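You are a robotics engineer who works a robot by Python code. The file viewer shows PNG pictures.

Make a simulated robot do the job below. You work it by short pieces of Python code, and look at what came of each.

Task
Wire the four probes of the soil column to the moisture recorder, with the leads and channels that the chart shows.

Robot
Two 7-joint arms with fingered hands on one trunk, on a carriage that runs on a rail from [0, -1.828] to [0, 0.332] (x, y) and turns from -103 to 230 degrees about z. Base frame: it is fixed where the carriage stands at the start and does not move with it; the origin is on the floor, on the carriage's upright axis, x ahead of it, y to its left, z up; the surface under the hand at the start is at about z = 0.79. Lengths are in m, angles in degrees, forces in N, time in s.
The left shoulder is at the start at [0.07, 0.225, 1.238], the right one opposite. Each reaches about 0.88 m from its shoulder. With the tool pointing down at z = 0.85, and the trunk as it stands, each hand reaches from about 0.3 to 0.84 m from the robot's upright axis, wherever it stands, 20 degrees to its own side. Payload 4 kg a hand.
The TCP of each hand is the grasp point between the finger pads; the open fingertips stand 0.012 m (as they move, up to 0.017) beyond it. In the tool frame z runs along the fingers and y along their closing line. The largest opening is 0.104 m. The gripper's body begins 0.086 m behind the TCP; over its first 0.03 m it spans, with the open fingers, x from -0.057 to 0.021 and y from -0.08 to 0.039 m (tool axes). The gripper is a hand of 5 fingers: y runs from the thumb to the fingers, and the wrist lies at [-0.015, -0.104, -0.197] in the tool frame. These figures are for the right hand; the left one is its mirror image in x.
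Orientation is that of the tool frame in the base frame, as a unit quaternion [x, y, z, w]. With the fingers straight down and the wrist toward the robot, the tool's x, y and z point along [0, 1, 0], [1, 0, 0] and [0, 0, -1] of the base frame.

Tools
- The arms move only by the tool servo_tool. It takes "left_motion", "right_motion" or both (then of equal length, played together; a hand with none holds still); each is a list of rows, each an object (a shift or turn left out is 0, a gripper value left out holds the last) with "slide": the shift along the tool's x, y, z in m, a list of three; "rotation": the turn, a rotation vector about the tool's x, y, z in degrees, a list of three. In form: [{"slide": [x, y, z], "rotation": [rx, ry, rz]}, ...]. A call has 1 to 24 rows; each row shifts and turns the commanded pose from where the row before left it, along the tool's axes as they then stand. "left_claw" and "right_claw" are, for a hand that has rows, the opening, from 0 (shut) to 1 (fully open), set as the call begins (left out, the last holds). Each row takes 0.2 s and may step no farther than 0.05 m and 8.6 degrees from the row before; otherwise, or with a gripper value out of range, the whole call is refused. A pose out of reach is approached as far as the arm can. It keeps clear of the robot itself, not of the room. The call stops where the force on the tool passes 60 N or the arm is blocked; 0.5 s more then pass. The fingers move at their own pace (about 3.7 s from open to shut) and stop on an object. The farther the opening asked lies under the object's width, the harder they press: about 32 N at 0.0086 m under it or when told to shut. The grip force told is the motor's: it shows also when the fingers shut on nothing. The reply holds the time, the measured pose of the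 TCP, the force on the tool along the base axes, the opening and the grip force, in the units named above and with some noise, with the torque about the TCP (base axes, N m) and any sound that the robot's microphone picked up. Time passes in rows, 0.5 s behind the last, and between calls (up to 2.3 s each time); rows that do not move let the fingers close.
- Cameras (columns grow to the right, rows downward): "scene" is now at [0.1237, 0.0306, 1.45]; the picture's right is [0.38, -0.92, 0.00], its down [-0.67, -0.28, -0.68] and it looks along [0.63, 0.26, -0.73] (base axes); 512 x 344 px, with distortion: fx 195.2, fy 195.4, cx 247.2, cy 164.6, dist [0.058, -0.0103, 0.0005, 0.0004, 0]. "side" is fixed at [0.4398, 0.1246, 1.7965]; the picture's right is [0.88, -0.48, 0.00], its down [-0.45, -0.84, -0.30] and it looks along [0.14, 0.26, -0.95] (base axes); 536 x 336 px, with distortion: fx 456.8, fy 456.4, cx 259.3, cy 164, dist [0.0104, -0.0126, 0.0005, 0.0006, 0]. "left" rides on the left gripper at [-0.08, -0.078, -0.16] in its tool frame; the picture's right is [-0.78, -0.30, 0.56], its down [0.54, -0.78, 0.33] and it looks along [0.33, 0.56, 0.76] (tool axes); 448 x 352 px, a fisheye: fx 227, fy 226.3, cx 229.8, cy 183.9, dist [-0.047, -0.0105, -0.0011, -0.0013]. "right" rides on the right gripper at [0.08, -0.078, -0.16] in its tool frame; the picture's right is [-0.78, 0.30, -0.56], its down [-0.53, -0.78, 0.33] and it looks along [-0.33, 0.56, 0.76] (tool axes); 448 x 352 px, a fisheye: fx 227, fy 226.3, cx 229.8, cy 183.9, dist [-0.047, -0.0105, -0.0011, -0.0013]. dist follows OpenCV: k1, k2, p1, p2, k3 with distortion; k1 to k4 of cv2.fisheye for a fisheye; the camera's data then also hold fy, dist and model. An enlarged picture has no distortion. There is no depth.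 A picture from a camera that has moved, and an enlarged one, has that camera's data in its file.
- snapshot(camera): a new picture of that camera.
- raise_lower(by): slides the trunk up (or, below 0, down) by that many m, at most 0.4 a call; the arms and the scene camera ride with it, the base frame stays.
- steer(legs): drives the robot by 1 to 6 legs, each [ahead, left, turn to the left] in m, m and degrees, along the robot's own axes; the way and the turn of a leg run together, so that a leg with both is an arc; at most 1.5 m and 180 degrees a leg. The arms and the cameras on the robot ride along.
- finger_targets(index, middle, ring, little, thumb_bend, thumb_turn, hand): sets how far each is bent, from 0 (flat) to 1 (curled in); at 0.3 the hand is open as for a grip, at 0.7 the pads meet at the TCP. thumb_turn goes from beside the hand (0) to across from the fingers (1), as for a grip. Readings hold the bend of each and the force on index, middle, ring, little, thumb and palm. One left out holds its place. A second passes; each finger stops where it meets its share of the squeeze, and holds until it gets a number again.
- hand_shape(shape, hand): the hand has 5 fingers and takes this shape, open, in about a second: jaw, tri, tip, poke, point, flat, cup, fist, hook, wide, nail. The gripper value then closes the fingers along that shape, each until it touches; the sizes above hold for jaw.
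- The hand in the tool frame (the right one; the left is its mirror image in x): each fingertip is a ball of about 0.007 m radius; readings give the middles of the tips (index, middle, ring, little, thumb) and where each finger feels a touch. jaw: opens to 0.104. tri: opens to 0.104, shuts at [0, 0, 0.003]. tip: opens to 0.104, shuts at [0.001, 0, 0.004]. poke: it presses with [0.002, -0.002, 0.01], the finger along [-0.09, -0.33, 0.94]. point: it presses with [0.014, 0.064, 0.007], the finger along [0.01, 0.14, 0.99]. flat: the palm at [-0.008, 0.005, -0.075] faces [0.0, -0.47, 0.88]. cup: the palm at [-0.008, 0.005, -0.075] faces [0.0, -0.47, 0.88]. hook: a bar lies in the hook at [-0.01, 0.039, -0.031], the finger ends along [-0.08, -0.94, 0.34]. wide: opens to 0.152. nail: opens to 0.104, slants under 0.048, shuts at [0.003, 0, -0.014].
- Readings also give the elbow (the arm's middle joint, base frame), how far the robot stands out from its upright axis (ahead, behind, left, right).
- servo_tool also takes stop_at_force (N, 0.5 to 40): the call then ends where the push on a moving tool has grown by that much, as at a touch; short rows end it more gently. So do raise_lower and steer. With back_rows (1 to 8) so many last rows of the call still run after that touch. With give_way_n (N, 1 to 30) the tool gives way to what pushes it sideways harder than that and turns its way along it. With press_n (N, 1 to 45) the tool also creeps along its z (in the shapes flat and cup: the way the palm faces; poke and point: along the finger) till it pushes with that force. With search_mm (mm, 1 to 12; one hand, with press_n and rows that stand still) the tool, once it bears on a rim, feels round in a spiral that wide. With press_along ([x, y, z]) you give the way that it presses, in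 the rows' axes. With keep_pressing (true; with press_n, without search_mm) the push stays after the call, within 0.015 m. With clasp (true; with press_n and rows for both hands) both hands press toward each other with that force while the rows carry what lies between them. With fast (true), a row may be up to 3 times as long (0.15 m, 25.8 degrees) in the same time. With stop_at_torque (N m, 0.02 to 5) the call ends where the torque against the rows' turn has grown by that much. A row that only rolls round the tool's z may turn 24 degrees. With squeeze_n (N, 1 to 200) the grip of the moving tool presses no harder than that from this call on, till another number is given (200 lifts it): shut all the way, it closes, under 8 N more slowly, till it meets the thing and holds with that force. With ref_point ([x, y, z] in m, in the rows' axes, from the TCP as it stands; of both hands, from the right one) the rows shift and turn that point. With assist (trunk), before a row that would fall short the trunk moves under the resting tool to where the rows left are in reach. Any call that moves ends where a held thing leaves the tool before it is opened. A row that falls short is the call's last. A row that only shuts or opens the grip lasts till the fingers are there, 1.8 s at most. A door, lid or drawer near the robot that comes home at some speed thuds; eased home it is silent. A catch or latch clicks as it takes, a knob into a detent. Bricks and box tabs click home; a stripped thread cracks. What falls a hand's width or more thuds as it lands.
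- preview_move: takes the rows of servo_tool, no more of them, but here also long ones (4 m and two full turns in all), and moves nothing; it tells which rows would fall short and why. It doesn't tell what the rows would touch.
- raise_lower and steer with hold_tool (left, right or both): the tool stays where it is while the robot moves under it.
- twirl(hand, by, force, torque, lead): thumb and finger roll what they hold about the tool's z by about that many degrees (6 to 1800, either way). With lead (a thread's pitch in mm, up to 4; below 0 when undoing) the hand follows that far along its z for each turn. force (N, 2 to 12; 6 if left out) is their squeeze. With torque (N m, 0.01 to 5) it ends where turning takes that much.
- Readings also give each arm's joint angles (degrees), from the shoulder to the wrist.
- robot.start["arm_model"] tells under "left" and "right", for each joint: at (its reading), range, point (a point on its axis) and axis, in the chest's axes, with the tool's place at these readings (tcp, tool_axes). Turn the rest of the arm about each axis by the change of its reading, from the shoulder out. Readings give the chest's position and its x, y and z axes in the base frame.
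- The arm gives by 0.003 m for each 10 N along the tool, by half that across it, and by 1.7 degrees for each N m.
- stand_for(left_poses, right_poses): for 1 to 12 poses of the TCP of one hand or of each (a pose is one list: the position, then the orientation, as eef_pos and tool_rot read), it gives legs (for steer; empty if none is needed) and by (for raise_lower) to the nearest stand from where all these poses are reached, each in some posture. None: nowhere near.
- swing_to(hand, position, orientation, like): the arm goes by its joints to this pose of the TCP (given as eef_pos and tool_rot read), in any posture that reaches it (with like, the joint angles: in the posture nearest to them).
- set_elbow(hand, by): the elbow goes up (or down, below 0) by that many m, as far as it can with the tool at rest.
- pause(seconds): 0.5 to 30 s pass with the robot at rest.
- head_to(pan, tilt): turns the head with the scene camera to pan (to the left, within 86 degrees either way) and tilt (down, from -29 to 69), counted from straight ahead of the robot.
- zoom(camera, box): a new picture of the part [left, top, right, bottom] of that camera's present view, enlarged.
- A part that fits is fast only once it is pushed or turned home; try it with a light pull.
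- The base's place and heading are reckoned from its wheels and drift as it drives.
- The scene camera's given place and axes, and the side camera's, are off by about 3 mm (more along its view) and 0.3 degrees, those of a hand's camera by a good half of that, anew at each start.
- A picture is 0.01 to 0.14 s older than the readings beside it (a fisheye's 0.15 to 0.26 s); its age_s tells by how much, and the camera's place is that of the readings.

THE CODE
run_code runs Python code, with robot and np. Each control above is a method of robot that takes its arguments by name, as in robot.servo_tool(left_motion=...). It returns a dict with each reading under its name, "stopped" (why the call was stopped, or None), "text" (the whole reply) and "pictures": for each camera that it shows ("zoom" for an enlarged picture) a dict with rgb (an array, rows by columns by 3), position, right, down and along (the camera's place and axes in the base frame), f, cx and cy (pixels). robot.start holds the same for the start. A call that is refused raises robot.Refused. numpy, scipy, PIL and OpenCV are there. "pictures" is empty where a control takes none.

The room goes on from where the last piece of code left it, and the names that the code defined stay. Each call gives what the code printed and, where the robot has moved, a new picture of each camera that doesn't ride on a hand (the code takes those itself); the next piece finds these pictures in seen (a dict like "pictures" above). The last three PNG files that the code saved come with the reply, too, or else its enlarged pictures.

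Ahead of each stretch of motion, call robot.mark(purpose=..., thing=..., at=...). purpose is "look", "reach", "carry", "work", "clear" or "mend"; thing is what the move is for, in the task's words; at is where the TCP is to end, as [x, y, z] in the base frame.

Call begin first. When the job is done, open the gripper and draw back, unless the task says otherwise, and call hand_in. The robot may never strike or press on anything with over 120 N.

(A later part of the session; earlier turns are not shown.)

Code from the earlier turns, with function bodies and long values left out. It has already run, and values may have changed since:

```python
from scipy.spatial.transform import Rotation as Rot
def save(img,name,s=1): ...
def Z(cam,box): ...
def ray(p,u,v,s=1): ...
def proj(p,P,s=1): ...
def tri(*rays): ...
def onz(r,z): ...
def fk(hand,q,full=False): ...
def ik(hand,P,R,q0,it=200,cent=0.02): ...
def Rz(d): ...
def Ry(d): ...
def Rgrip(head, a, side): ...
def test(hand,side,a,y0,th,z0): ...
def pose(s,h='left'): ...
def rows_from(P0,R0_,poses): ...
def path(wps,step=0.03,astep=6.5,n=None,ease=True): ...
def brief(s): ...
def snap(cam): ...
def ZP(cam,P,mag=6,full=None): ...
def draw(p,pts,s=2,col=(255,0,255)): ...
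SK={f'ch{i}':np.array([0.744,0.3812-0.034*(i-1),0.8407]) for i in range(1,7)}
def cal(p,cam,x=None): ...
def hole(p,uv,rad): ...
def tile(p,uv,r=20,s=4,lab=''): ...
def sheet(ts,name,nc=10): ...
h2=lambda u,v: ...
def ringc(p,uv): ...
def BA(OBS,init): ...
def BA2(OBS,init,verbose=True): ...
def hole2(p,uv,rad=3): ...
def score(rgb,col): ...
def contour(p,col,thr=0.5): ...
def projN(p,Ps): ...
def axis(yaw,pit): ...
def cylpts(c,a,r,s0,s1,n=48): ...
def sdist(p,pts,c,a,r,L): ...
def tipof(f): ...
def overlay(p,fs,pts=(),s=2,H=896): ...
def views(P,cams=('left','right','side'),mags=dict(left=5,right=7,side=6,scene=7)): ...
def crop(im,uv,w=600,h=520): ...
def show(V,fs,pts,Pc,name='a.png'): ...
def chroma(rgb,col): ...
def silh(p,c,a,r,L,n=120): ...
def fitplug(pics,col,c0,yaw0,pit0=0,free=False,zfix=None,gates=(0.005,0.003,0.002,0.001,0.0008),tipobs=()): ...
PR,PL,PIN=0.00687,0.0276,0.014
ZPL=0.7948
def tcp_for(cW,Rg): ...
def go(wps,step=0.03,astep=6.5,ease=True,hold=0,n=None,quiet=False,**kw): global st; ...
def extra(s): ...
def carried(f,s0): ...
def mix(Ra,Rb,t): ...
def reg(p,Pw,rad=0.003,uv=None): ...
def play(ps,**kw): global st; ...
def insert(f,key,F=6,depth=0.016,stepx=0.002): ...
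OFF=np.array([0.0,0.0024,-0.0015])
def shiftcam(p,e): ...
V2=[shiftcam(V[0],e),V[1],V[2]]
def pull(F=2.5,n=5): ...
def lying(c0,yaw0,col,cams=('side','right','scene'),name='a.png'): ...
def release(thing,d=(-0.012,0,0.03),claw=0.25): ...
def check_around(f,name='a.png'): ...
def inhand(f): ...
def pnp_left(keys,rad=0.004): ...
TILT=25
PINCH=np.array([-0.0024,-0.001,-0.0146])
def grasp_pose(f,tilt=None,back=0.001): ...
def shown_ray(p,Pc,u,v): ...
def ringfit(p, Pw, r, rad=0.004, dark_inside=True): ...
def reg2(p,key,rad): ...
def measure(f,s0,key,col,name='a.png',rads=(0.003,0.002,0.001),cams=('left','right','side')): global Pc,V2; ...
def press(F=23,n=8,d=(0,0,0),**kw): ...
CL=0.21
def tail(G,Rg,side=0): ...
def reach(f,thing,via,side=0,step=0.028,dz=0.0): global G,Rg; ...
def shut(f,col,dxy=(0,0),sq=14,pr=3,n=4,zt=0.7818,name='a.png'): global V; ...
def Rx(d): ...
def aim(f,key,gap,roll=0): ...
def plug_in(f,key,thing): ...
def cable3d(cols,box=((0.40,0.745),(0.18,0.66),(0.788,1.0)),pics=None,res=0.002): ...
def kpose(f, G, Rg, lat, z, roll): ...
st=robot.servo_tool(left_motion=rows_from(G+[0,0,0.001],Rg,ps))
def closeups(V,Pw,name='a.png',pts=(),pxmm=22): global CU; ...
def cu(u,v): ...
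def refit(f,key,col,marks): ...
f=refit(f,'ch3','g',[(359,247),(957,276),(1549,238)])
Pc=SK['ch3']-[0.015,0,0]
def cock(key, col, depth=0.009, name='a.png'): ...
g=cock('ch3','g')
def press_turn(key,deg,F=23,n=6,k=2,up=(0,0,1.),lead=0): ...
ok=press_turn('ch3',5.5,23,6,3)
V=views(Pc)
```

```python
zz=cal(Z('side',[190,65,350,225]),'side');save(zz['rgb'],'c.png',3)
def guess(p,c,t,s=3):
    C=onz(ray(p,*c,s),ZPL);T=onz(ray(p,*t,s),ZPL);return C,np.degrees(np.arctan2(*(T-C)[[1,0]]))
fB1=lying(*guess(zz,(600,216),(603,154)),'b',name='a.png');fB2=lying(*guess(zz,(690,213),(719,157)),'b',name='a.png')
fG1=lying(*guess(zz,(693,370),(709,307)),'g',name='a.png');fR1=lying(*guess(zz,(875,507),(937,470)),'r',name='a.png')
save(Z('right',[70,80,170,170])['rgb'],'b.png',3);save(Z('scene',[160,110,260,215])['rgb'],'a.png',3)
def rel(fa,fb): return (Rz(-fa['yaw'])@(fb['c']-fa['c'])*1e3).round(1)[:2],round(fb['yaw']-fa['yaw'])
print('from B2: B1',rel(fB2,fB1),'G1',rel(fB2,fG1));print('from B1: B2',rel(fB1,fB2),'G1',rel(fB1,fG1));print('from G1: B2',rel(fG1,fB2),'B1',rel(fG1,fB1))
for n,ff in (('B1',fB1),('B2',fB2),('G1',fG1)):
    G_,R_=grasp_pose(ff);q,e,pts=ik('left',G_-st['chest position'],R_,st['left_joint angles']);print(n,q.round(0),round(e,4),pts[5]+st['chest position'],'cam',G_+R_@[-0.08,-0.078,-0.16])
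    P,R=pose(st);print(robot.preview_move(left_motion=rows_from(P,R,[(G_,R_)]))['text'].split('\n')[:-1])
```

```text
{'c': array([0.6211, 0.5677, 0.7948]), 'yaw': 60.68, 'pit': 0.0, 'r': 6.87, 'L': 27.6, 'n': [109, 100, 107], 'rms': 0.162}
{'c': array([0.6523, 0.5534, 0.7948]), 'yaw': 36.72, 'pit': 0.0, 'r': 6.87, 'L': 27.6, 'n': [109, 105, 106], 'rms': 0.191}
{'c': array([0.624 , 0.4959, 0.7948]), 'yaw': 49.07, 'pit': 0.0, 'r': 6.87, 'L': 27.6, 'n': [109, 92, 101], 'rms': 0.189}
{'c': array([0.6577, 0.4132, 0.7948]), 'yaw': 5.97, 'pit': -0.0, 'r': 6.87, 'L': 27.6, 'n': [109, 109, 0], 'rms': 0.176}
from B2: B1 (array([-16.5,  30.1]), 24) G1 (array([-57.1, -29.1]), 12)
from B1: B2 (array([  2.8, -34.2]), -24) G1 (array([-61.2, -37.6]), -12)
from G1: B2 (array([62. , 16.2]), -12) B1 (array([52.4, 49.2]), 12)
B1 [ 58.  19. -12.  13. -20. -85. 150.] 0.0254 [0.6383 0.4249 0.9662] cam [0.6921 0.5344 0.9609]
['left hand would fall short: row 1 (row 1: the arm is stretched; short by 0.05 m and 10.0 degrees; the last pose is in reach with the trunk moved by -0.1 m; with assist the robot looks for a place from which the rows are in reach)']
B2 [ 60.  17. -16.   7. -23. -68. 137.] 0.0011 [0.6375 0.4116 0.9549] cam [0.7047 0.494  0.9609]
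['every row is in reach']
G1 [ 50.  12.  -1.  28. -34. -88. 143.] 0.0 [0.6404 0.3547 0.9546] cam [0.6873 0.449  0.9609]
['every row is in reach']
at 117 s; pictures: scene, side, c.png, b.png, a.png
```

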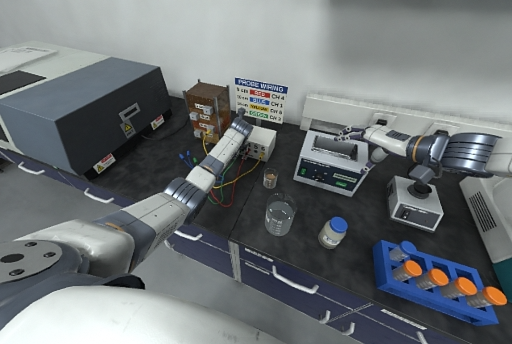

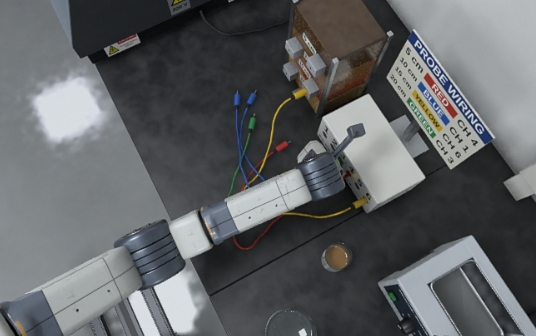

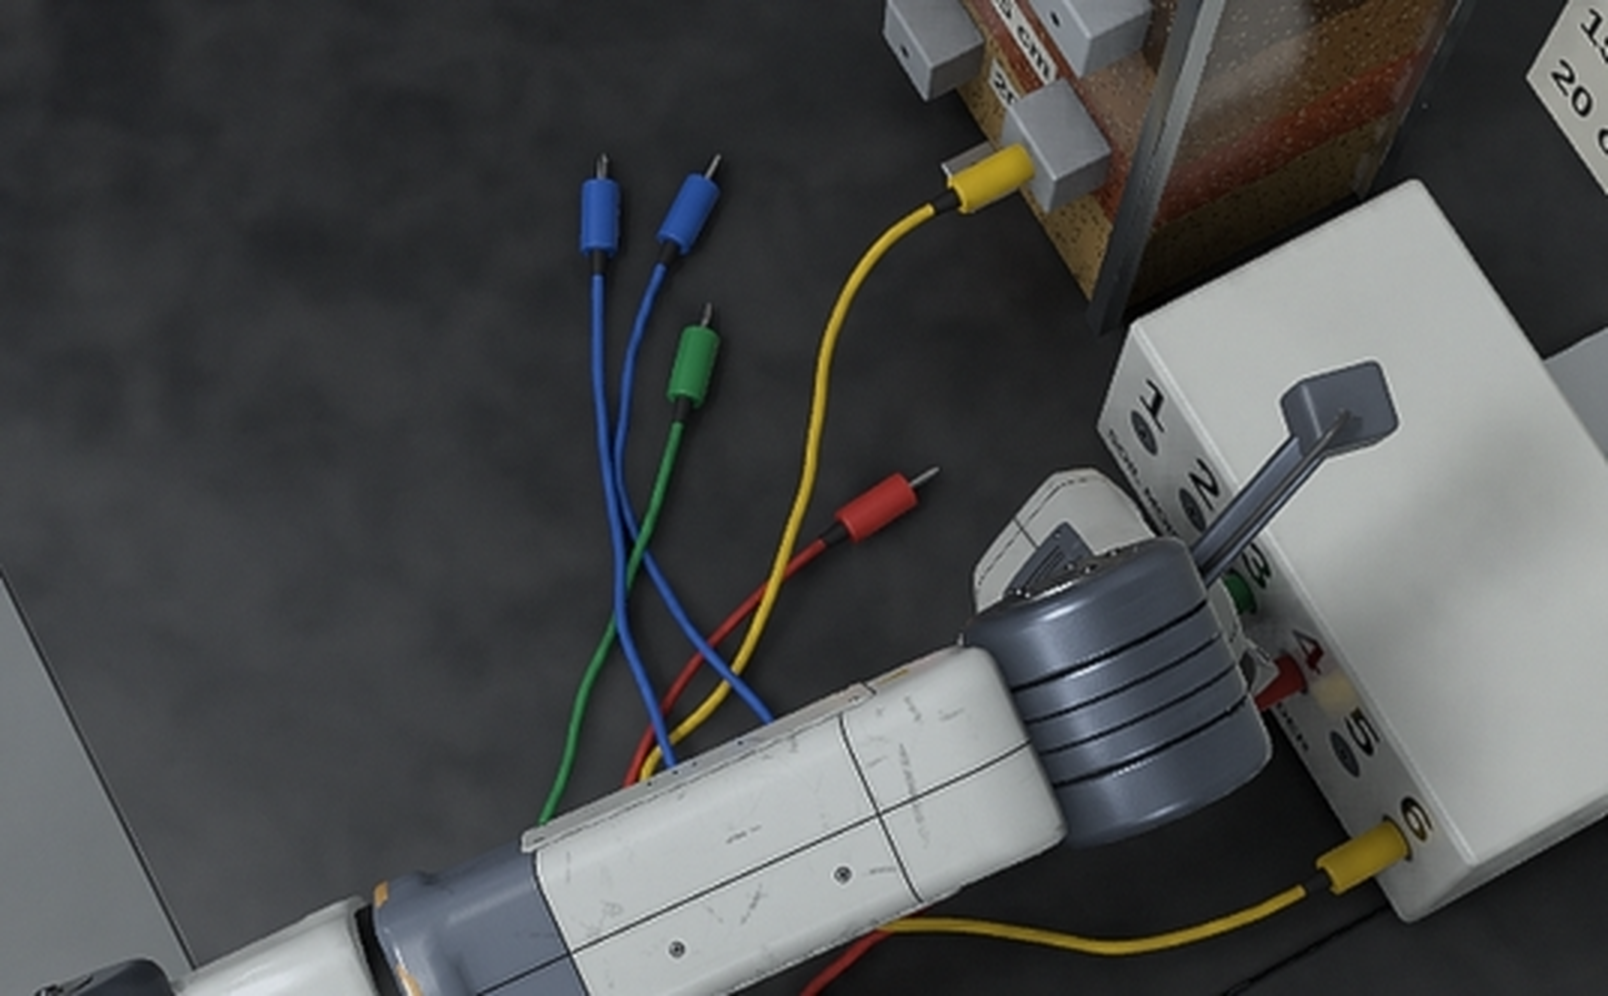

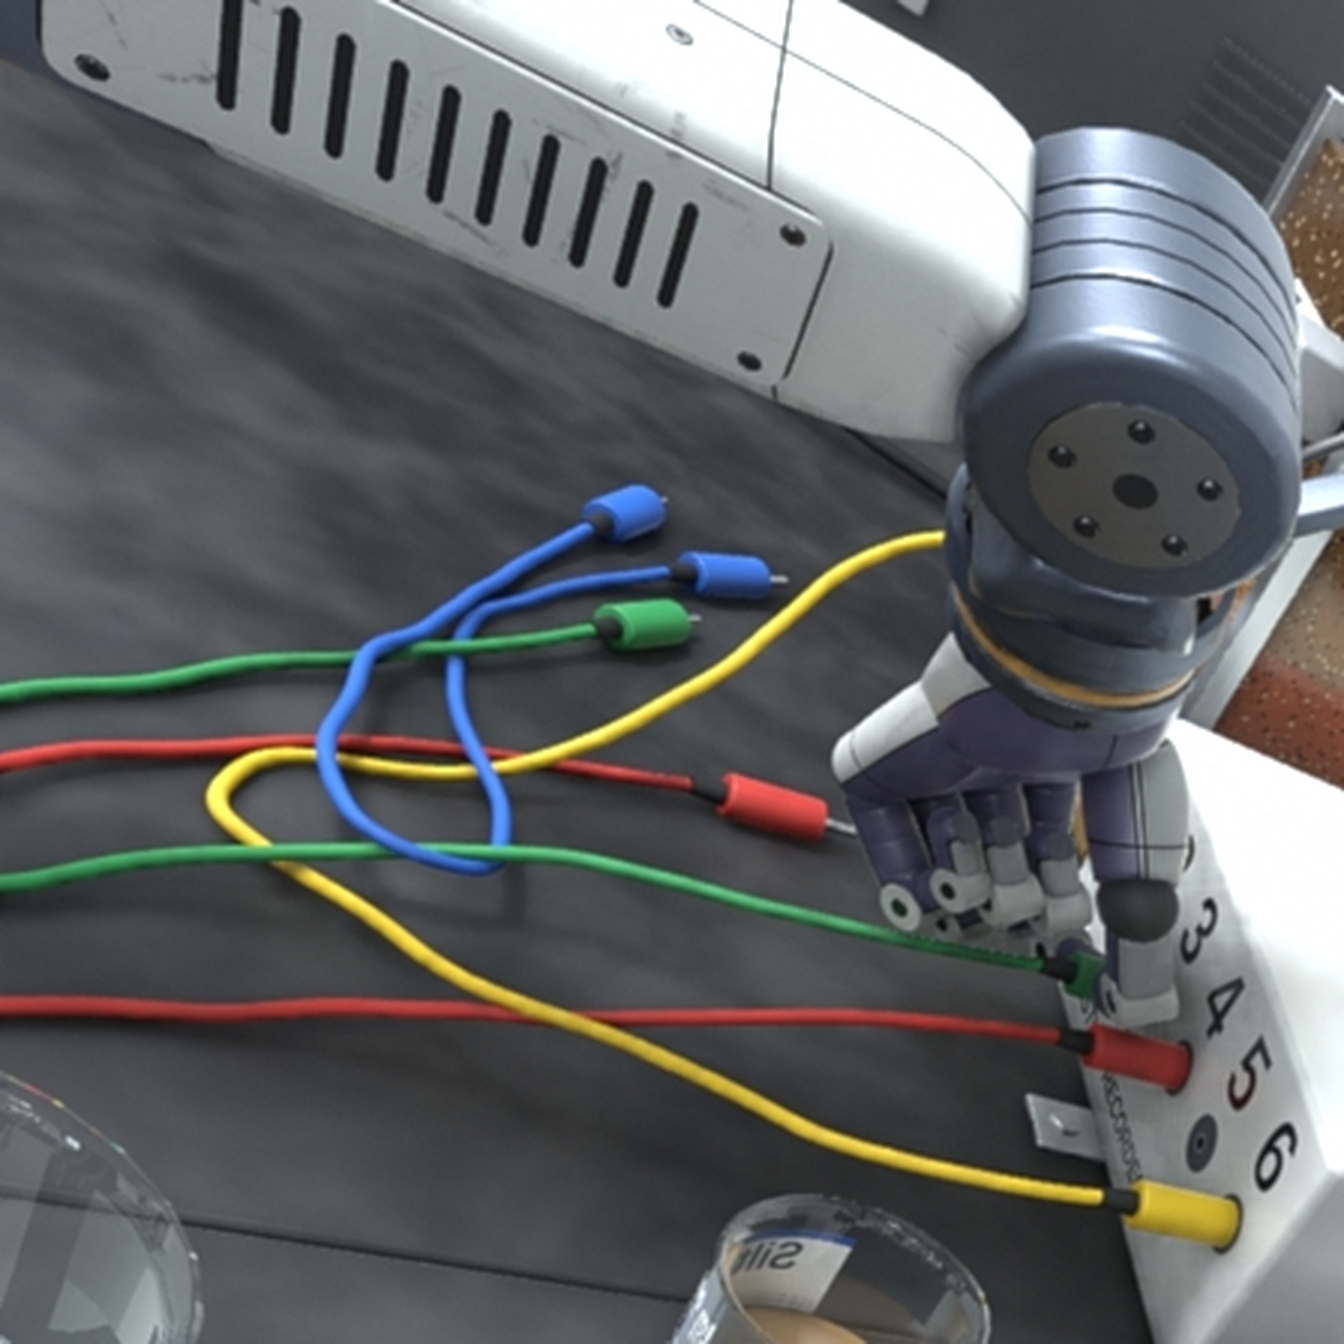

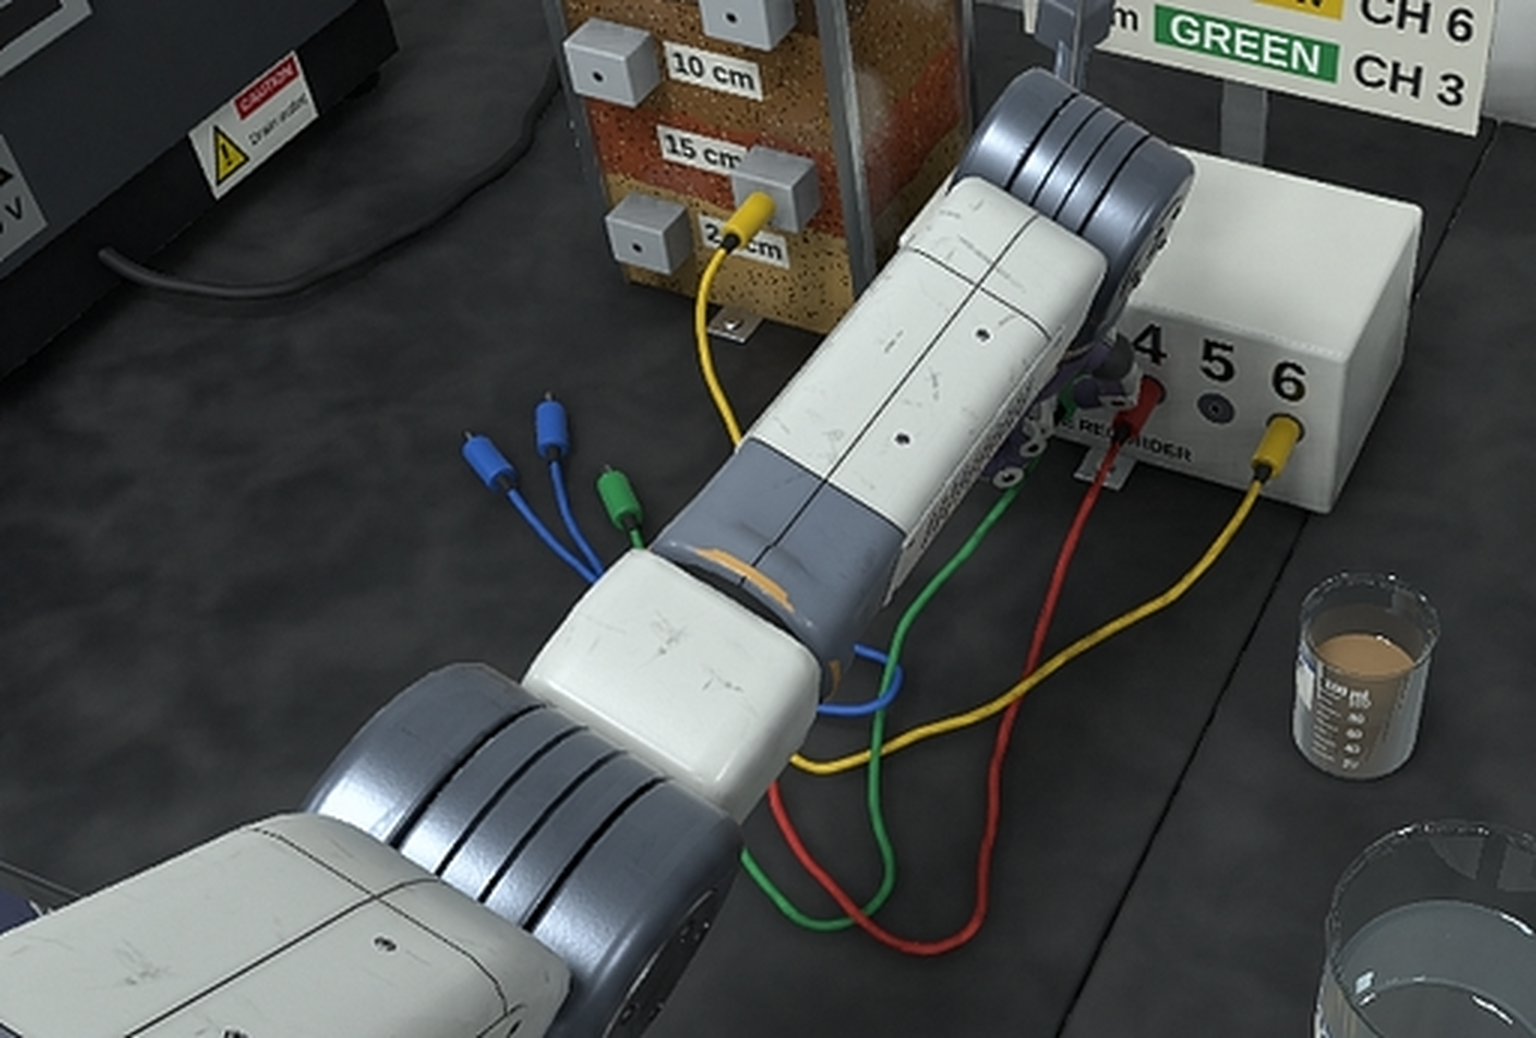

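```python
release('green plug in channel 3',d=(-0.014,0.011,0.026),claw=CL)
fG1=lying(fG1['c'],fG1['yaw'],'g',cams=('side','scene'))
G,Rg=grasp_pose(fG1,back=0.001);P,R=pose(st);y=Rg[:,1]
robot.mark(purpose='reach',thing='green lead, second plug',at=G.tolist())
ps=path([(P,R),(np.array([0.64,0.39,0.885]),mix(R,Rg,0.45)),(G+y*0.035+[0,-0.015,0.07],mix(R,Rg,0.92)),(G+y*0.03+[0,0,0.027],Rg)],step=0.027,ease=False)
ps+=[(G+y*u+[0,0,z],Rg) for u,z in ((0.02,0.021),(0.009,0.019),(0.001,0.017),(0,0.011),(0,0.006),(0,0.003),(0,0.0015))];print(len(ps))
pv=robot.preview_move(left_motion=rows_from(P,R,ps))['text'];print(pv)
if pv.startswith('every'):
    play(ps);print('err',((pose(st)[0]-G)*1e3).round(1))
    V=check_around(fG1)
    save(np.hstack([draw(ZP('left',fG1['c'],2.5),[]),draw(ZP('right',fG1['c']+[0,0,0.03],6),[])]),'b.png')
```

```text
t 120.4 stopped None pos [0.7171, 0.3145, 0.8525] F [-0.5, -0.3, 0.3] T [0.02, 0.02, -0.02] w 0.0221 grip 0.0 ff [0.0, 0.0, 0.0, 0.0, 0.0, 0.0]
   tips [-0.0016, 0.0183, -0.014] [-0.0019, -0.0192, -0.0145] q [42.3, 13.2, -13.6, 61.6, -0.3, -85.0, 115.8] elbow [0.3084, 0.299, 1.0068] chest [-0.0005, -0.0002, 1.2391]
    ["left joints allow a turn about the tool's z of: [180.0, -50.0]"]
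{'c': array([0.6241, 0.4964, 0.7948]), 'yaw': 49.05, 'pit': 0.0, 'r': 6.87, 'L': 27.6, 'n': [108, 82], 'rms': 0.132}
18
every row is in reach
left fingertips at the last pose, as now bent (base frame): [[0.61, 0.507, 0.797], [0.611, 0.474, 0.822], [0.602, 0.458, 0.824], [0.594, 0.448, 0.825], [0.638, 0.481, 0.798]]
t 124.2 stopped None pos [0.6273, 0.4994, 0.7856] F [-0.7, 0.1, 4.0] T [0.03, 0.04, 0.01] w 0.0227 grip 0.0 ff [0.0, 0.1, 0.1, 0.0, 0.1, 0.0]
   tips [-0.0034, 0.0176, -0.0134] [-0.0019, -0.0192, -0.0145] q [50.5, 15.1, -13.5, 27.5, -22.0, -89.1, 145.1] elbow [0.3373, 0.3104, 1.0479] chest [-0.0015, -0.0007, 1.2395]
    ["left joints allow a turn about the tool's z of: [160.0, -10.0]"]
err [2.  2.5 3.5]
at 124 s; pictures: scene, side, a.png, b.png
```

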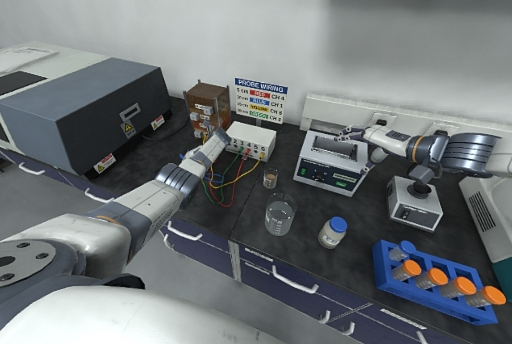

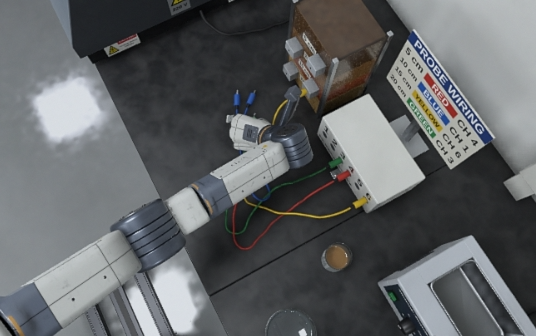

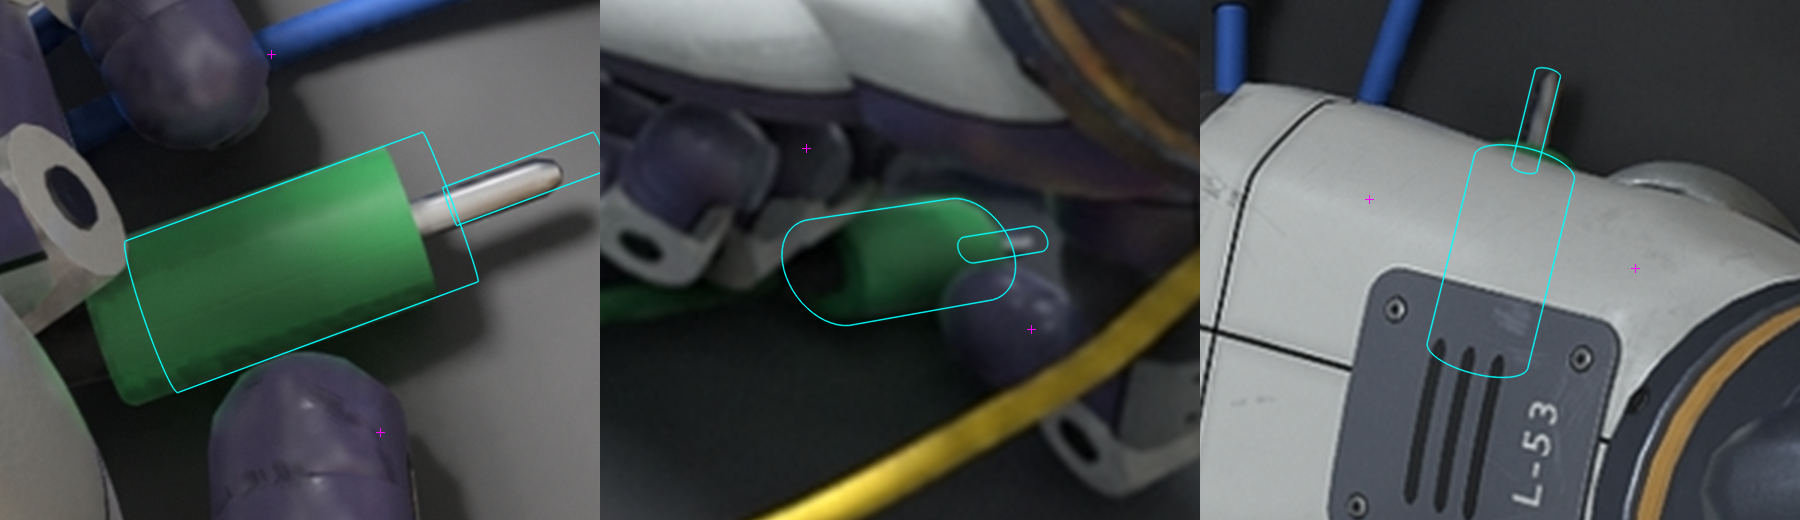

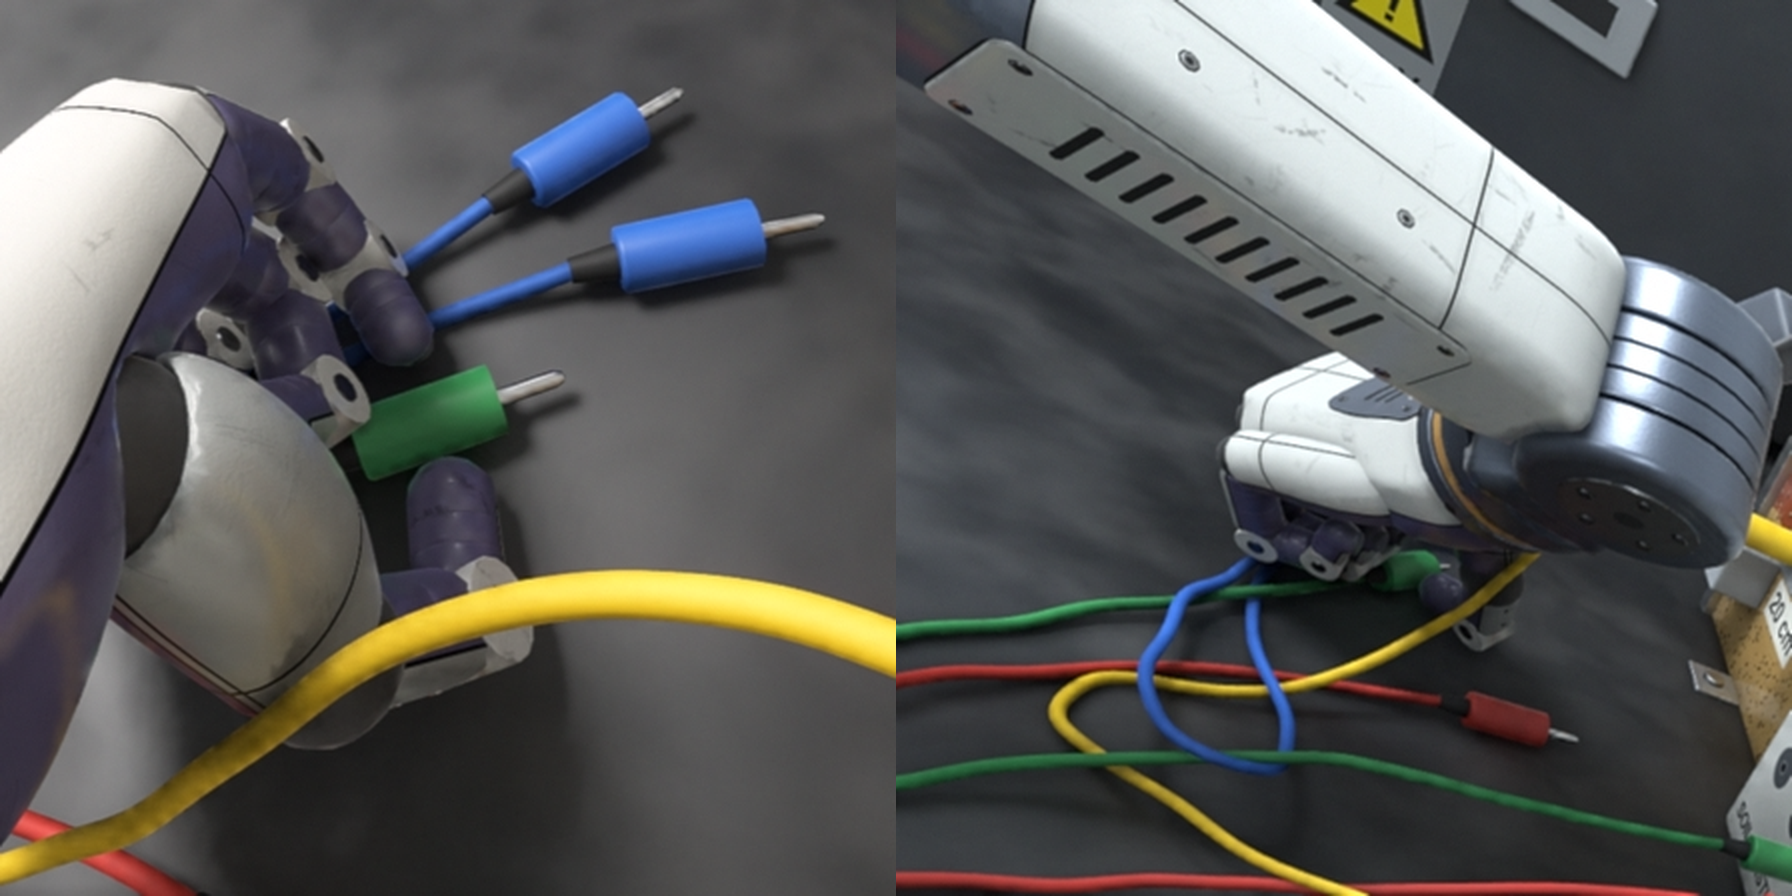

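```python
st=robot.pause(seconds=0.5);brief(st);print(extra(st))
V=views(fG1['c']);g=fitplug(V[:1],'g',fG1['c'],fG1['yaw'],zfix=ZPL);print(g)
P,R=pose(st);tips=[P+OFF+R@np.array(st['left_fingertips'][i]) for i in (0,4)];show(V,[g],tips,g['c'])
for t in tips:print((Rz(-g['yaw'])@(t-g['c'])*1e3).round(1))
p=V[0];m=(chroma(p['rgb'],'b')>60);vv,uu=np.nonzero(m)
Q=np.array([Rz(-g['yaw'])@(onz(ray(p,u,v),0.790)-g['c']) for u,v in zip(uu[::7],vv[::7])])*1e3
for x in range(-20,40,5):
    k=(np.abs(Q[:,0]-x)<2)&(Q[:,1]<30)
    if k.any():print(x,np.median(Q[k,1]).round(1))
```

```text
t 124.8 stopped None pos [0.6273, 0.4991, 0.7857] F [-1.3, 0.1, 5.3] T [0.07, 0.07, 0.05] w 0.0228 grip 0.0 ff [0.0, 0.0, 0.0, 0.1, 0.0, 0.1]
   tips [-0.0034, 0.0176, -0.0134] [-0.0019, -0.0192, -0.0145] q [50.6, 15.0, -13.6, 27.4, -22.0, -89.1, 145.1] elbow [0.3373, 0.3104, 1.0479] chest [-0.0015, -0.0009, 1.2395]
[]
{'c': array([0.6218, 0.4938, 0.7948]), 'yaw': 48.26, 'pit': -0.0, 'r': 6.87, 'L': 27.6, 'n': [65], 'rms': 0.093}
[ 6.6 18.6  3. ]
[  5.2 -18.2   3.3]
5 24.8
10 24.7
15 24.4
20 24.6
25 24.5
30 24.7
35 24.7
at 125 s; pictures: scene, side, a.png
```

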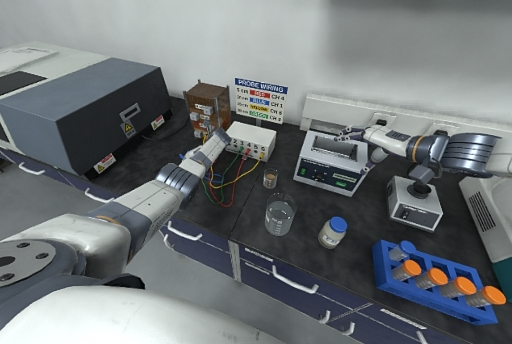

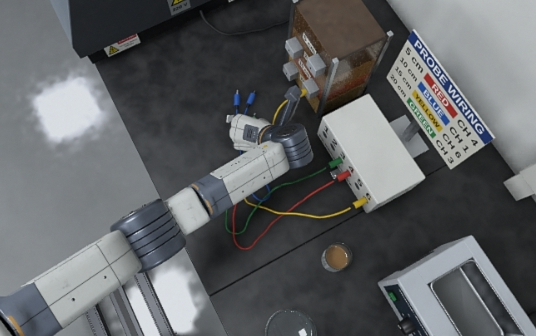

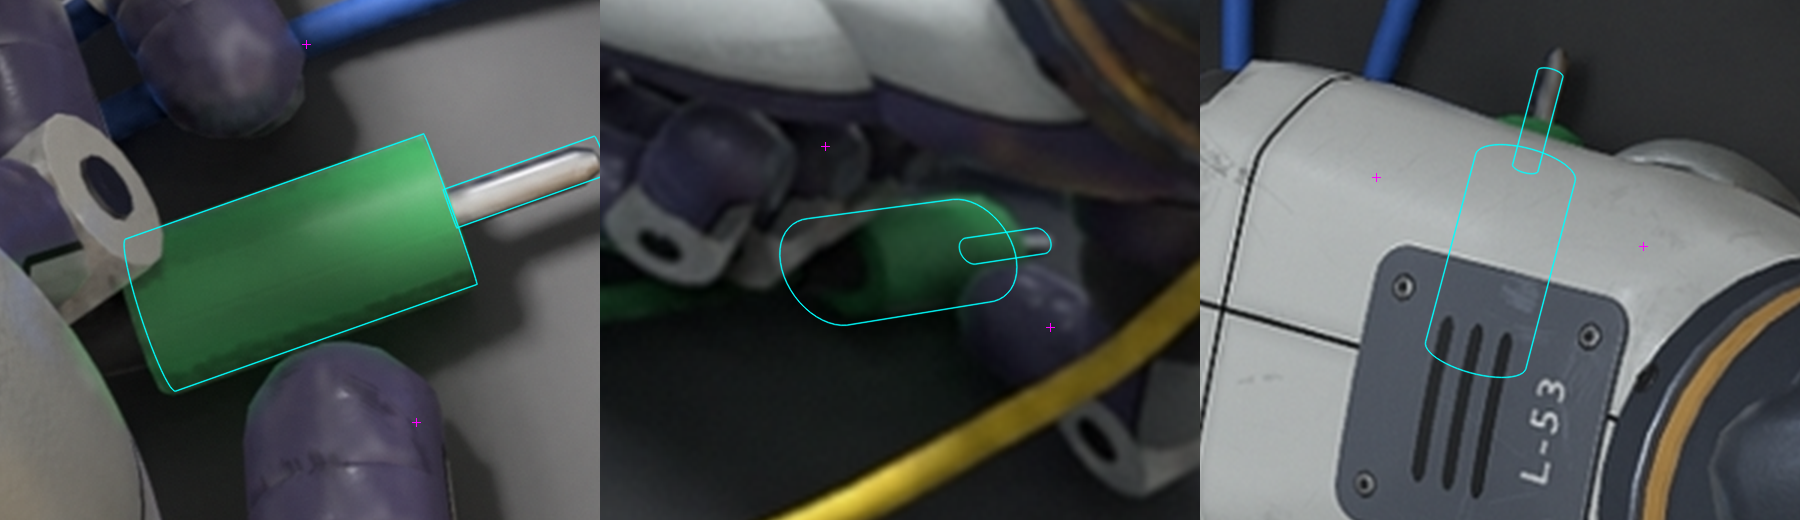

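```python
P,R=pose(st);y=Rg[:,1];a=axis(fG1['yaw'],0)
Q=P-a*0.0015
play([(Q+[0,0,0.003],R),(Q-y*0.002+[0,0,0.003],R),(Q-y*0.002+[0,0,0.0005],R),(Q-y*0.0015+[0,0,-0.0015],R)],left_claw=0.15)
f=shut(fG1,'g',dxy=tuple((y*0.001)[:2]),pr=4.5,n=4,zt=0.7835)
```

```text
t 125.9 stopped None pos [0.6284, 0.4947, 0.7836] F [0.9, 0.8, 2.1] T [0.02, 0.03, -0.01] w 0.0154 grip 0.0 ff [0.0, 0.3, 0.0, 0.1, 0.0, 0.1]
   tips [-0.0026, 0.0137, -0.0139] [-0.003, -0.016, -0.0143] q [50.5, 14.8, -13.5, 27.2, -22.1, -88.9, 145.4] elbow [0.3366, 0.307, 1.0417] chest [-0.0011, -0.001, 1.2395]
    ["left joints allow a turn about the tool's z of: [160.0, -10.0]"]
t 127.5 stopped None pos [0.626, 0.4948, 0.7833] F [0.7, 2.2, 3.8] T [-0.02, 0.04, -0.01] w 0.0092 grip 13.9 ff [11.9, 0.0, 0.0, 0.0, 12.2, 0.1]
   tips [-0.0027, 0.0108, -0.0144] [-0.0011, -0.0117, -0.0156] q [50.4, 14.9, -13.5, 27.3, -22.1, -88.9, 145.4] elbow [0.3351, 0.3079, 1.0433] chest [-0.0012, -0.0006, 1.2394]
    ['left_touch: [[-0.0026, 0.007, -0.0139], -, -, -, [-0.0016, -0.0077, -0.0145]]', "left joints allow a turn about the tool's z of: [160.0, -10.0]"]
{'c': array([0.623 , 0.4952, 0.7948]), 'yaw': 45.74, 'pit': 0.0, 'r': 6.87, 'L': 27.6, 'n': [78, 31, 0], 'rms': 0.166}
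plug - pinch mm [-0.2  1.8 -1.4]
at 128 s; pictures: scene, side, a.png
```

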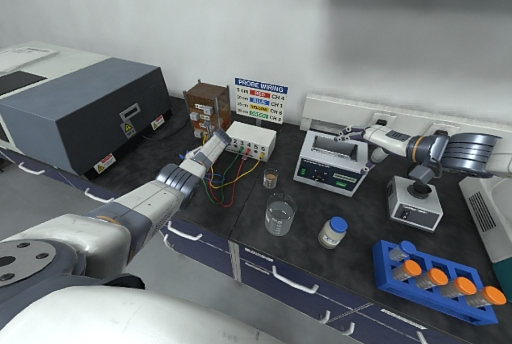

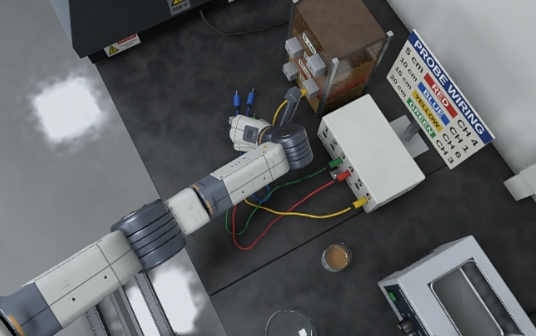

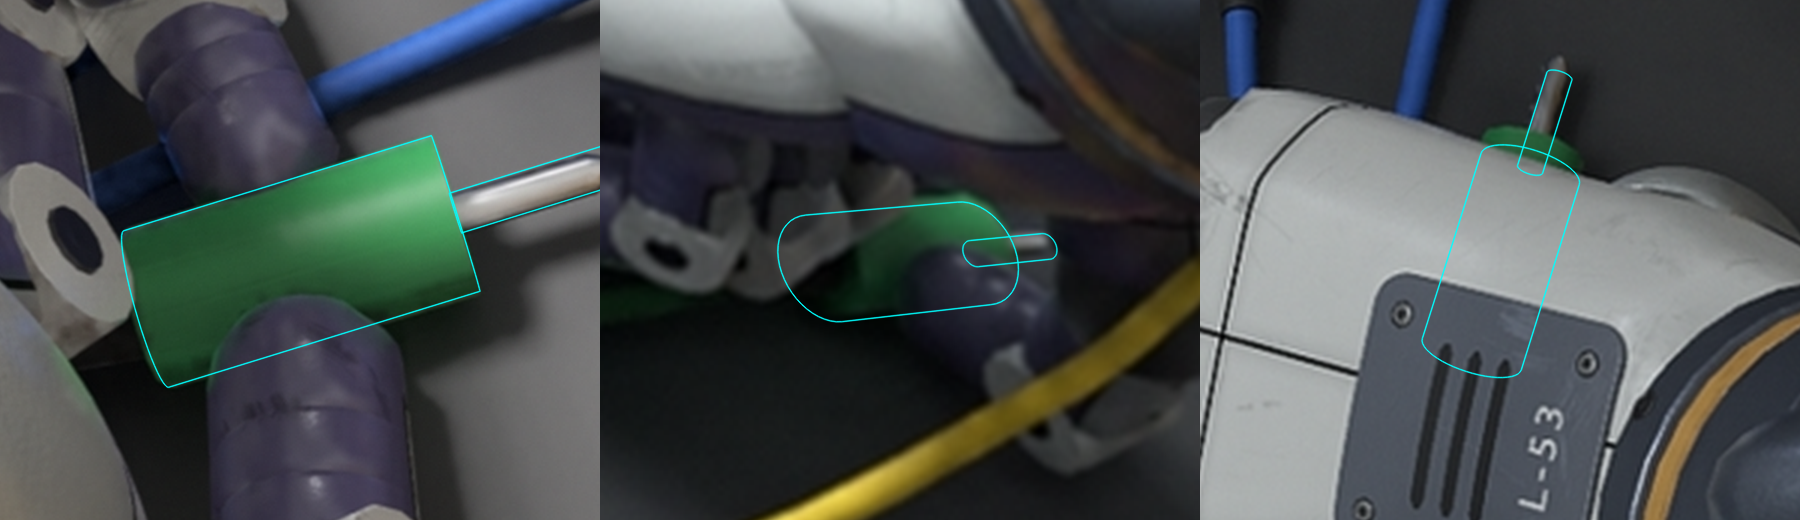

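```python
f['c']=f['c']+axis(f['yaw'],0)*0.002
s0=st;P,R=pose(st);Pt,Rt=aim(f,'p20',0.006,roll=22)
CAMT=np.array([-0.08,-0.078,-0.16]);print('cam at home',Pt+[0.02,0,0]+Rt@CAMT)
robot.mark(purpose='carry',thing='green lead to the 20 cm probe',at=Pt.tolist())
ps=[(P+[0,0,0.005],R),(P+[-0.001,0.001,0.013],R)]
ps+=path([ps[-1],(np.array([0.635,0.522,0.82]),mix(R,Rt,0.4)),(Pt+[-0.02,-0.002,0.001],Rt)],step=0.012,astep=5.5,ease=False)
ps+=[(Pt+[-0.01,0,0],Rt),(Pt+[-0.003,0,0],Rt)]+[(Pt,Rt)]*4;print(len(ps),max((p+r@CAMT)[0] for p,r in ps))
pv=robot.preview_move(left_motion=rows_from(P,R,ps+[(Pt+[0.03,0,0],Rz(5)@Rt)]))['text'];print(pv)
if pv.startswith('every'):
    play(ps)
    if not st['stopped']:
        f=measure(f,s0,'p20','g',rads=(0.004,0.002,0));inhand(f);closeups(V2,SK['p20']-[0.008,0,0],'b.png',pts=[tipof(f),SK['p20']])
save(Z('side',[190,65,350,225])['rgb'],'c.png',3)
```

```text
cam at home [0.7413 0.5439 1.0233]
18 0.7212646596105523
left hand would fall short: row 19 (row 19: the arm is stretched; short by 0.025 m and 4.0 degrees; the last pose is in reach with the trunk moved by -0.1 m; with assist the robot looks for a place from which the rows are in reach)
left fingertips at the last pose, as now bent (base frame): [[0.737, 0.565, 0.835], [0.71, 0.56, 0.871], [0.694, 0.555, 0.873], [0.681, 0.553, 0.873], [0.739, 0.544, 0.845]]
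at 128 s; pictures: scene, side, c.png
```

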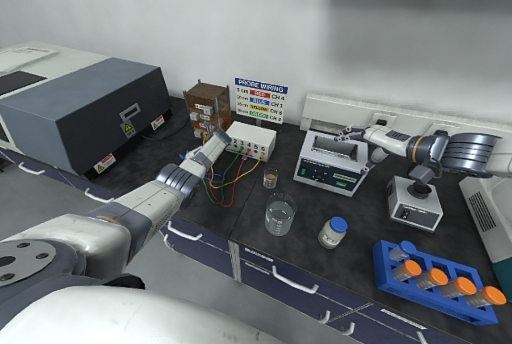

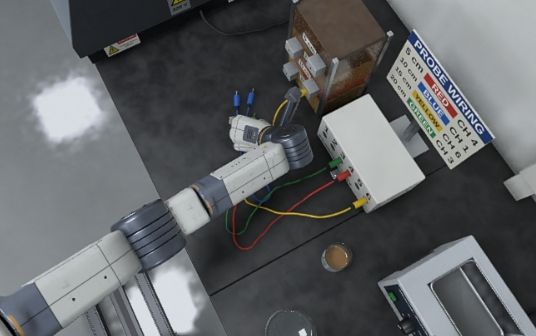

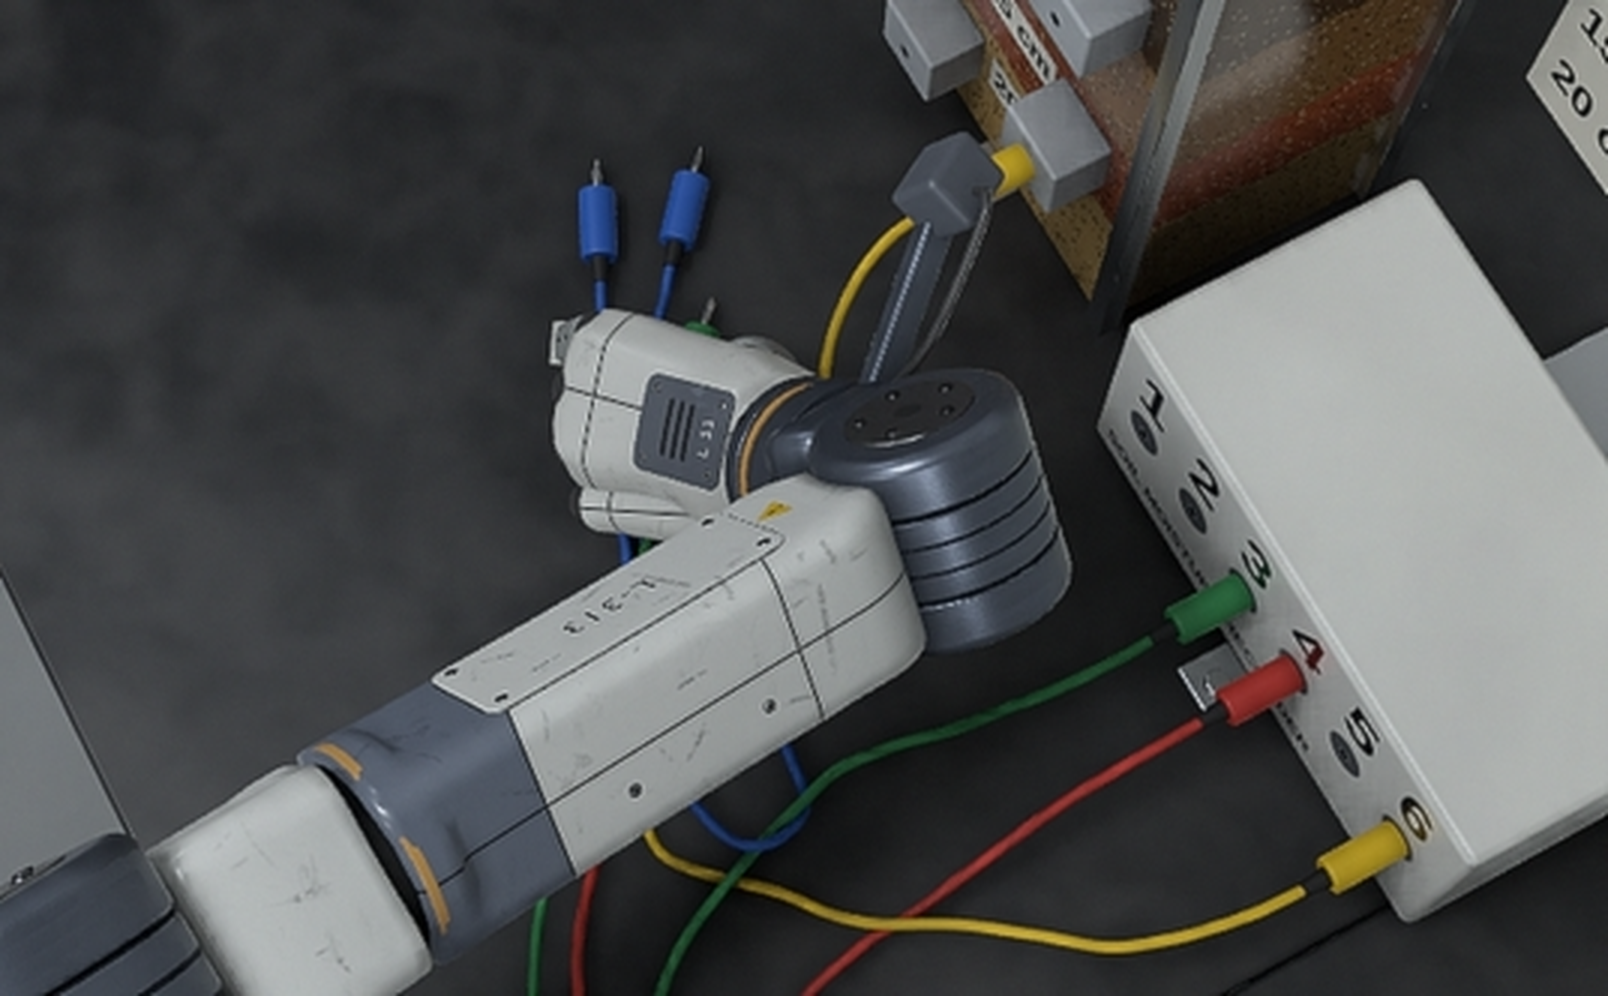

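```python
def home(key,roll,yaw=4):
    R=Rz(yaw)@Rx(-roll)@Rgrip(2,TILT,-1);return SK[key]-[0.008,0,0]-OFF-R@PINCH,R
TT={'p20':home('p20',22),'B1':grasp_pose(fB1),'B2':grasp_pose(dict(fB2,yaw=48)),'ch1':home('ch1',10),'p10':home('p10',0),'R1':grasp_pose(fR1),'p5':home('p5',0)}
for y0,th,z0 in ((0.15,0,1.239),(0.12,-8,1.239),(0.10,0,1.189),(0.08,-8,1.239)):
    print(y0,th,z0);C=np.array([0,y0,z0]);Rc=Rz(th)
    for k,(P_,R_) in TT.items():
        q,e,pts=ik('left',Rc.T@(P_-C),Rc.T@R_,[45,15,-15,50,-10,-80,120],it=60);print('  ',k,q.round(0),round(e,4),(Rc@pts[3]+C).round(2))
```

```text
0.15 0 1.239
   p20 [ 50.  16. -10.  40.   0. -71. 105.] 0.0 [0.33 0.47 1.05]
   B1 [ 61.   6. -11.   7. -25. -91. 162.] 0.0007 [0.38 0.4  1.09]
   B2 [ 61.   4. -15.   7. -25. -85. 154.] 0.0002 [0.38 0.39 1.09]
   ch1 [ 51.   0. -22.  41. -17. -81. 124.] 0.0 [0.34 0.37 1.04]
   p10 [ 52.  16. -19.  54. -16. -87. 107.] 0.0 [0.34 0.46 1.05]
   R1 [ 33.   5. -24.  63. -27. -88. 123.] 0.0 [0.27 0.4  0.96]
   p5 [ 55.  10. -22.  59. -19. -98. 108.] 0.0 [0.36 0.43 1.06]
0.12 -8 1.239
   p20 [ 41.  27.  -2.  50.   5. -74. 103.] 0.0 [0.34 0.46 1.03]
   B1 [  44.   17.    0.   36.  -28. -101.  152.] 0.0 [0.35 0.4  1.02]
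   B2 [ 44.  16.  -5.  37. -27. -95. 145.] 0.0 [0.35 0.39 1.02]
   ch1 [ 41.  11. -14.  57. -16. -86. 119.] 0.0 [0.34 0.36 1.  ]
   p10 [ 44.  28. -11.  63. -12. -88. 104.] 0.0 [0.34 0.45 1.03]
   R1 [ 25.  15. -16.  73. -24. -90. 121.] 0.0 [0.27 0.39 0.95]
   p5 [  47.   22.  -14.   70.  -17. -100.  104.] 0.0 [0.36 0.42 1.04]
0.1 0 1.189
   p20 [ 54.  21.  -8.  42.   3. -75.  99.] 0.0 [0.34 0.44 1.02]
   B1 [  54.   11.   -6.   29.  -28. -102.  150.] 0.0 [0.35 0.39 1.01]
   B2 [ 54.  11. -11.  31. -27. -96. 143.] 0.0 [0.35 0.39 1.01]
   ch1 [ 50.   6. -19.  51. -15. -87. 116.] 0.0 [0.34 0.35 0.98]
   p10 [ 55.  20. -17.  55. -13. -88. 101.] 0.0 [0.34 0.44 1.02]
   R1 [ 33.  11. -21.  72. -23. -92. 116.] 0.0 [0.27 0.38 0.92]
   p5 [ 58.  15. -20.  61. -16. -99. 102.] 0.0 [0.36 0.4  1.03]
0.08 -8 1.239
   p20 [ 44.  30.  -2.  43.   7. -70.  99.] 0.0 [0.34 0.43 1.04]
   B1 [ 47.  20.  -0.  30. -26. -97. 151.] 0.0 [0.36 0.38 1.03]
   B2 [ 46.  20.  -5.  33. -25. -91. 144.] 0.0 [0.36 0.37 1.03]
   ch1 [ 41.  15. -13.  57. -13. -84. 117.] 0.0 [0.34 0.34 1.  ]
   p10 [ 44.  31. -10.  60. -10. -84. 102.] 0.0 [0.34 0.43 1.04]
   R1 [ 24.  18. -13.  73. -21. -87. 119.] 0.0 [0.26 0.37 0.95]
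   p5 [ 47.  25. -12.  69. -14. -97. 102.] 0.0 [0.36 0.4  1.04]
at 128 s; pictures: none, as the robot has not moved
```

```python
s0=st;P,R=pose(st)
robot.mark(purpose='carry',thing='green lead to the 20 cm probe',at=Pt.tolist())
ps=[(P+[0,0,0.005],R),(P+[-0.001,0.001,0.013],R)]
ps+=path([ps[-1],(np.array([0.637,0.526,0.822]),mix(R,Rt,0.5))],step=0.012,astep=5.5,ease=False)
play(ps)
if not st['stopped']:
    st=robot.steer(legs=[[-0.009,0.12,-9]],hold_tool='left');brief(st);print(extra(st),st['robot x, y, heading'],st['right_eef_pos'])
    save(np.hstack([snap('left')['rgb'],snap('right')['rgb']]),'a.png',2)
```

```text
t 129.5 stopped None pos [0.6374, 0.5278, 0.8207] F [0.1, 0.1, -0.6] T [0.0, -0.02, 0.01] w 0.0089 grip 14.5 ff [11.5, 0.0, 0.1, 0.0, 11.7, 0.0]
   tips [-0.0027, 0.0108, -0.0144] [-0.0011, -0.0117, -0.0156] q [37.6, 25.5, -6.5, 56.4, -7.2, -85.0, 117.3] elbow [0.2732, 0.3661, 1.007] chest [-0.0003, -0.0005, 1.2393]
    ['left_touch: [[-0.0028, 0.0068, -0.013], -, -, -, [-0.0021, -0.0067, -0.0152]]', "left joints allow a turn about the tool's z of: [180.0, -40.0]"]
t 132.6 stopped None pos [0.6354, 0.5284, 0.8192] F [0.4, -1.0, 0.1] T [0.03, 0.01, 0.03] w 0.0089 grip 14.0 ff [11.5, 0.1, 0.1, 0.0, 11.7, 0.1]
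   tips [-0.0027, 0.0108, -0.0144] [-0.0011, -0.0117, -0.0156] q [25.0, 25.2, -3.1, 76.2, -8.5, -98.9, 126.0] elbow [0.2732, 0.4485, 0.9686] chest [0.0004, 0.1188, 1.2408]
['left_touch: [[-0.0032, 0.0071, -0.0123], -, -, -, [-0.0021, -0.0067, -0.0154]]'] [0.0015, 0.1202, -8.9] [0.6022, -0.0682, 1.0527]
at 133 s; pictures: scene, side, a.png
```

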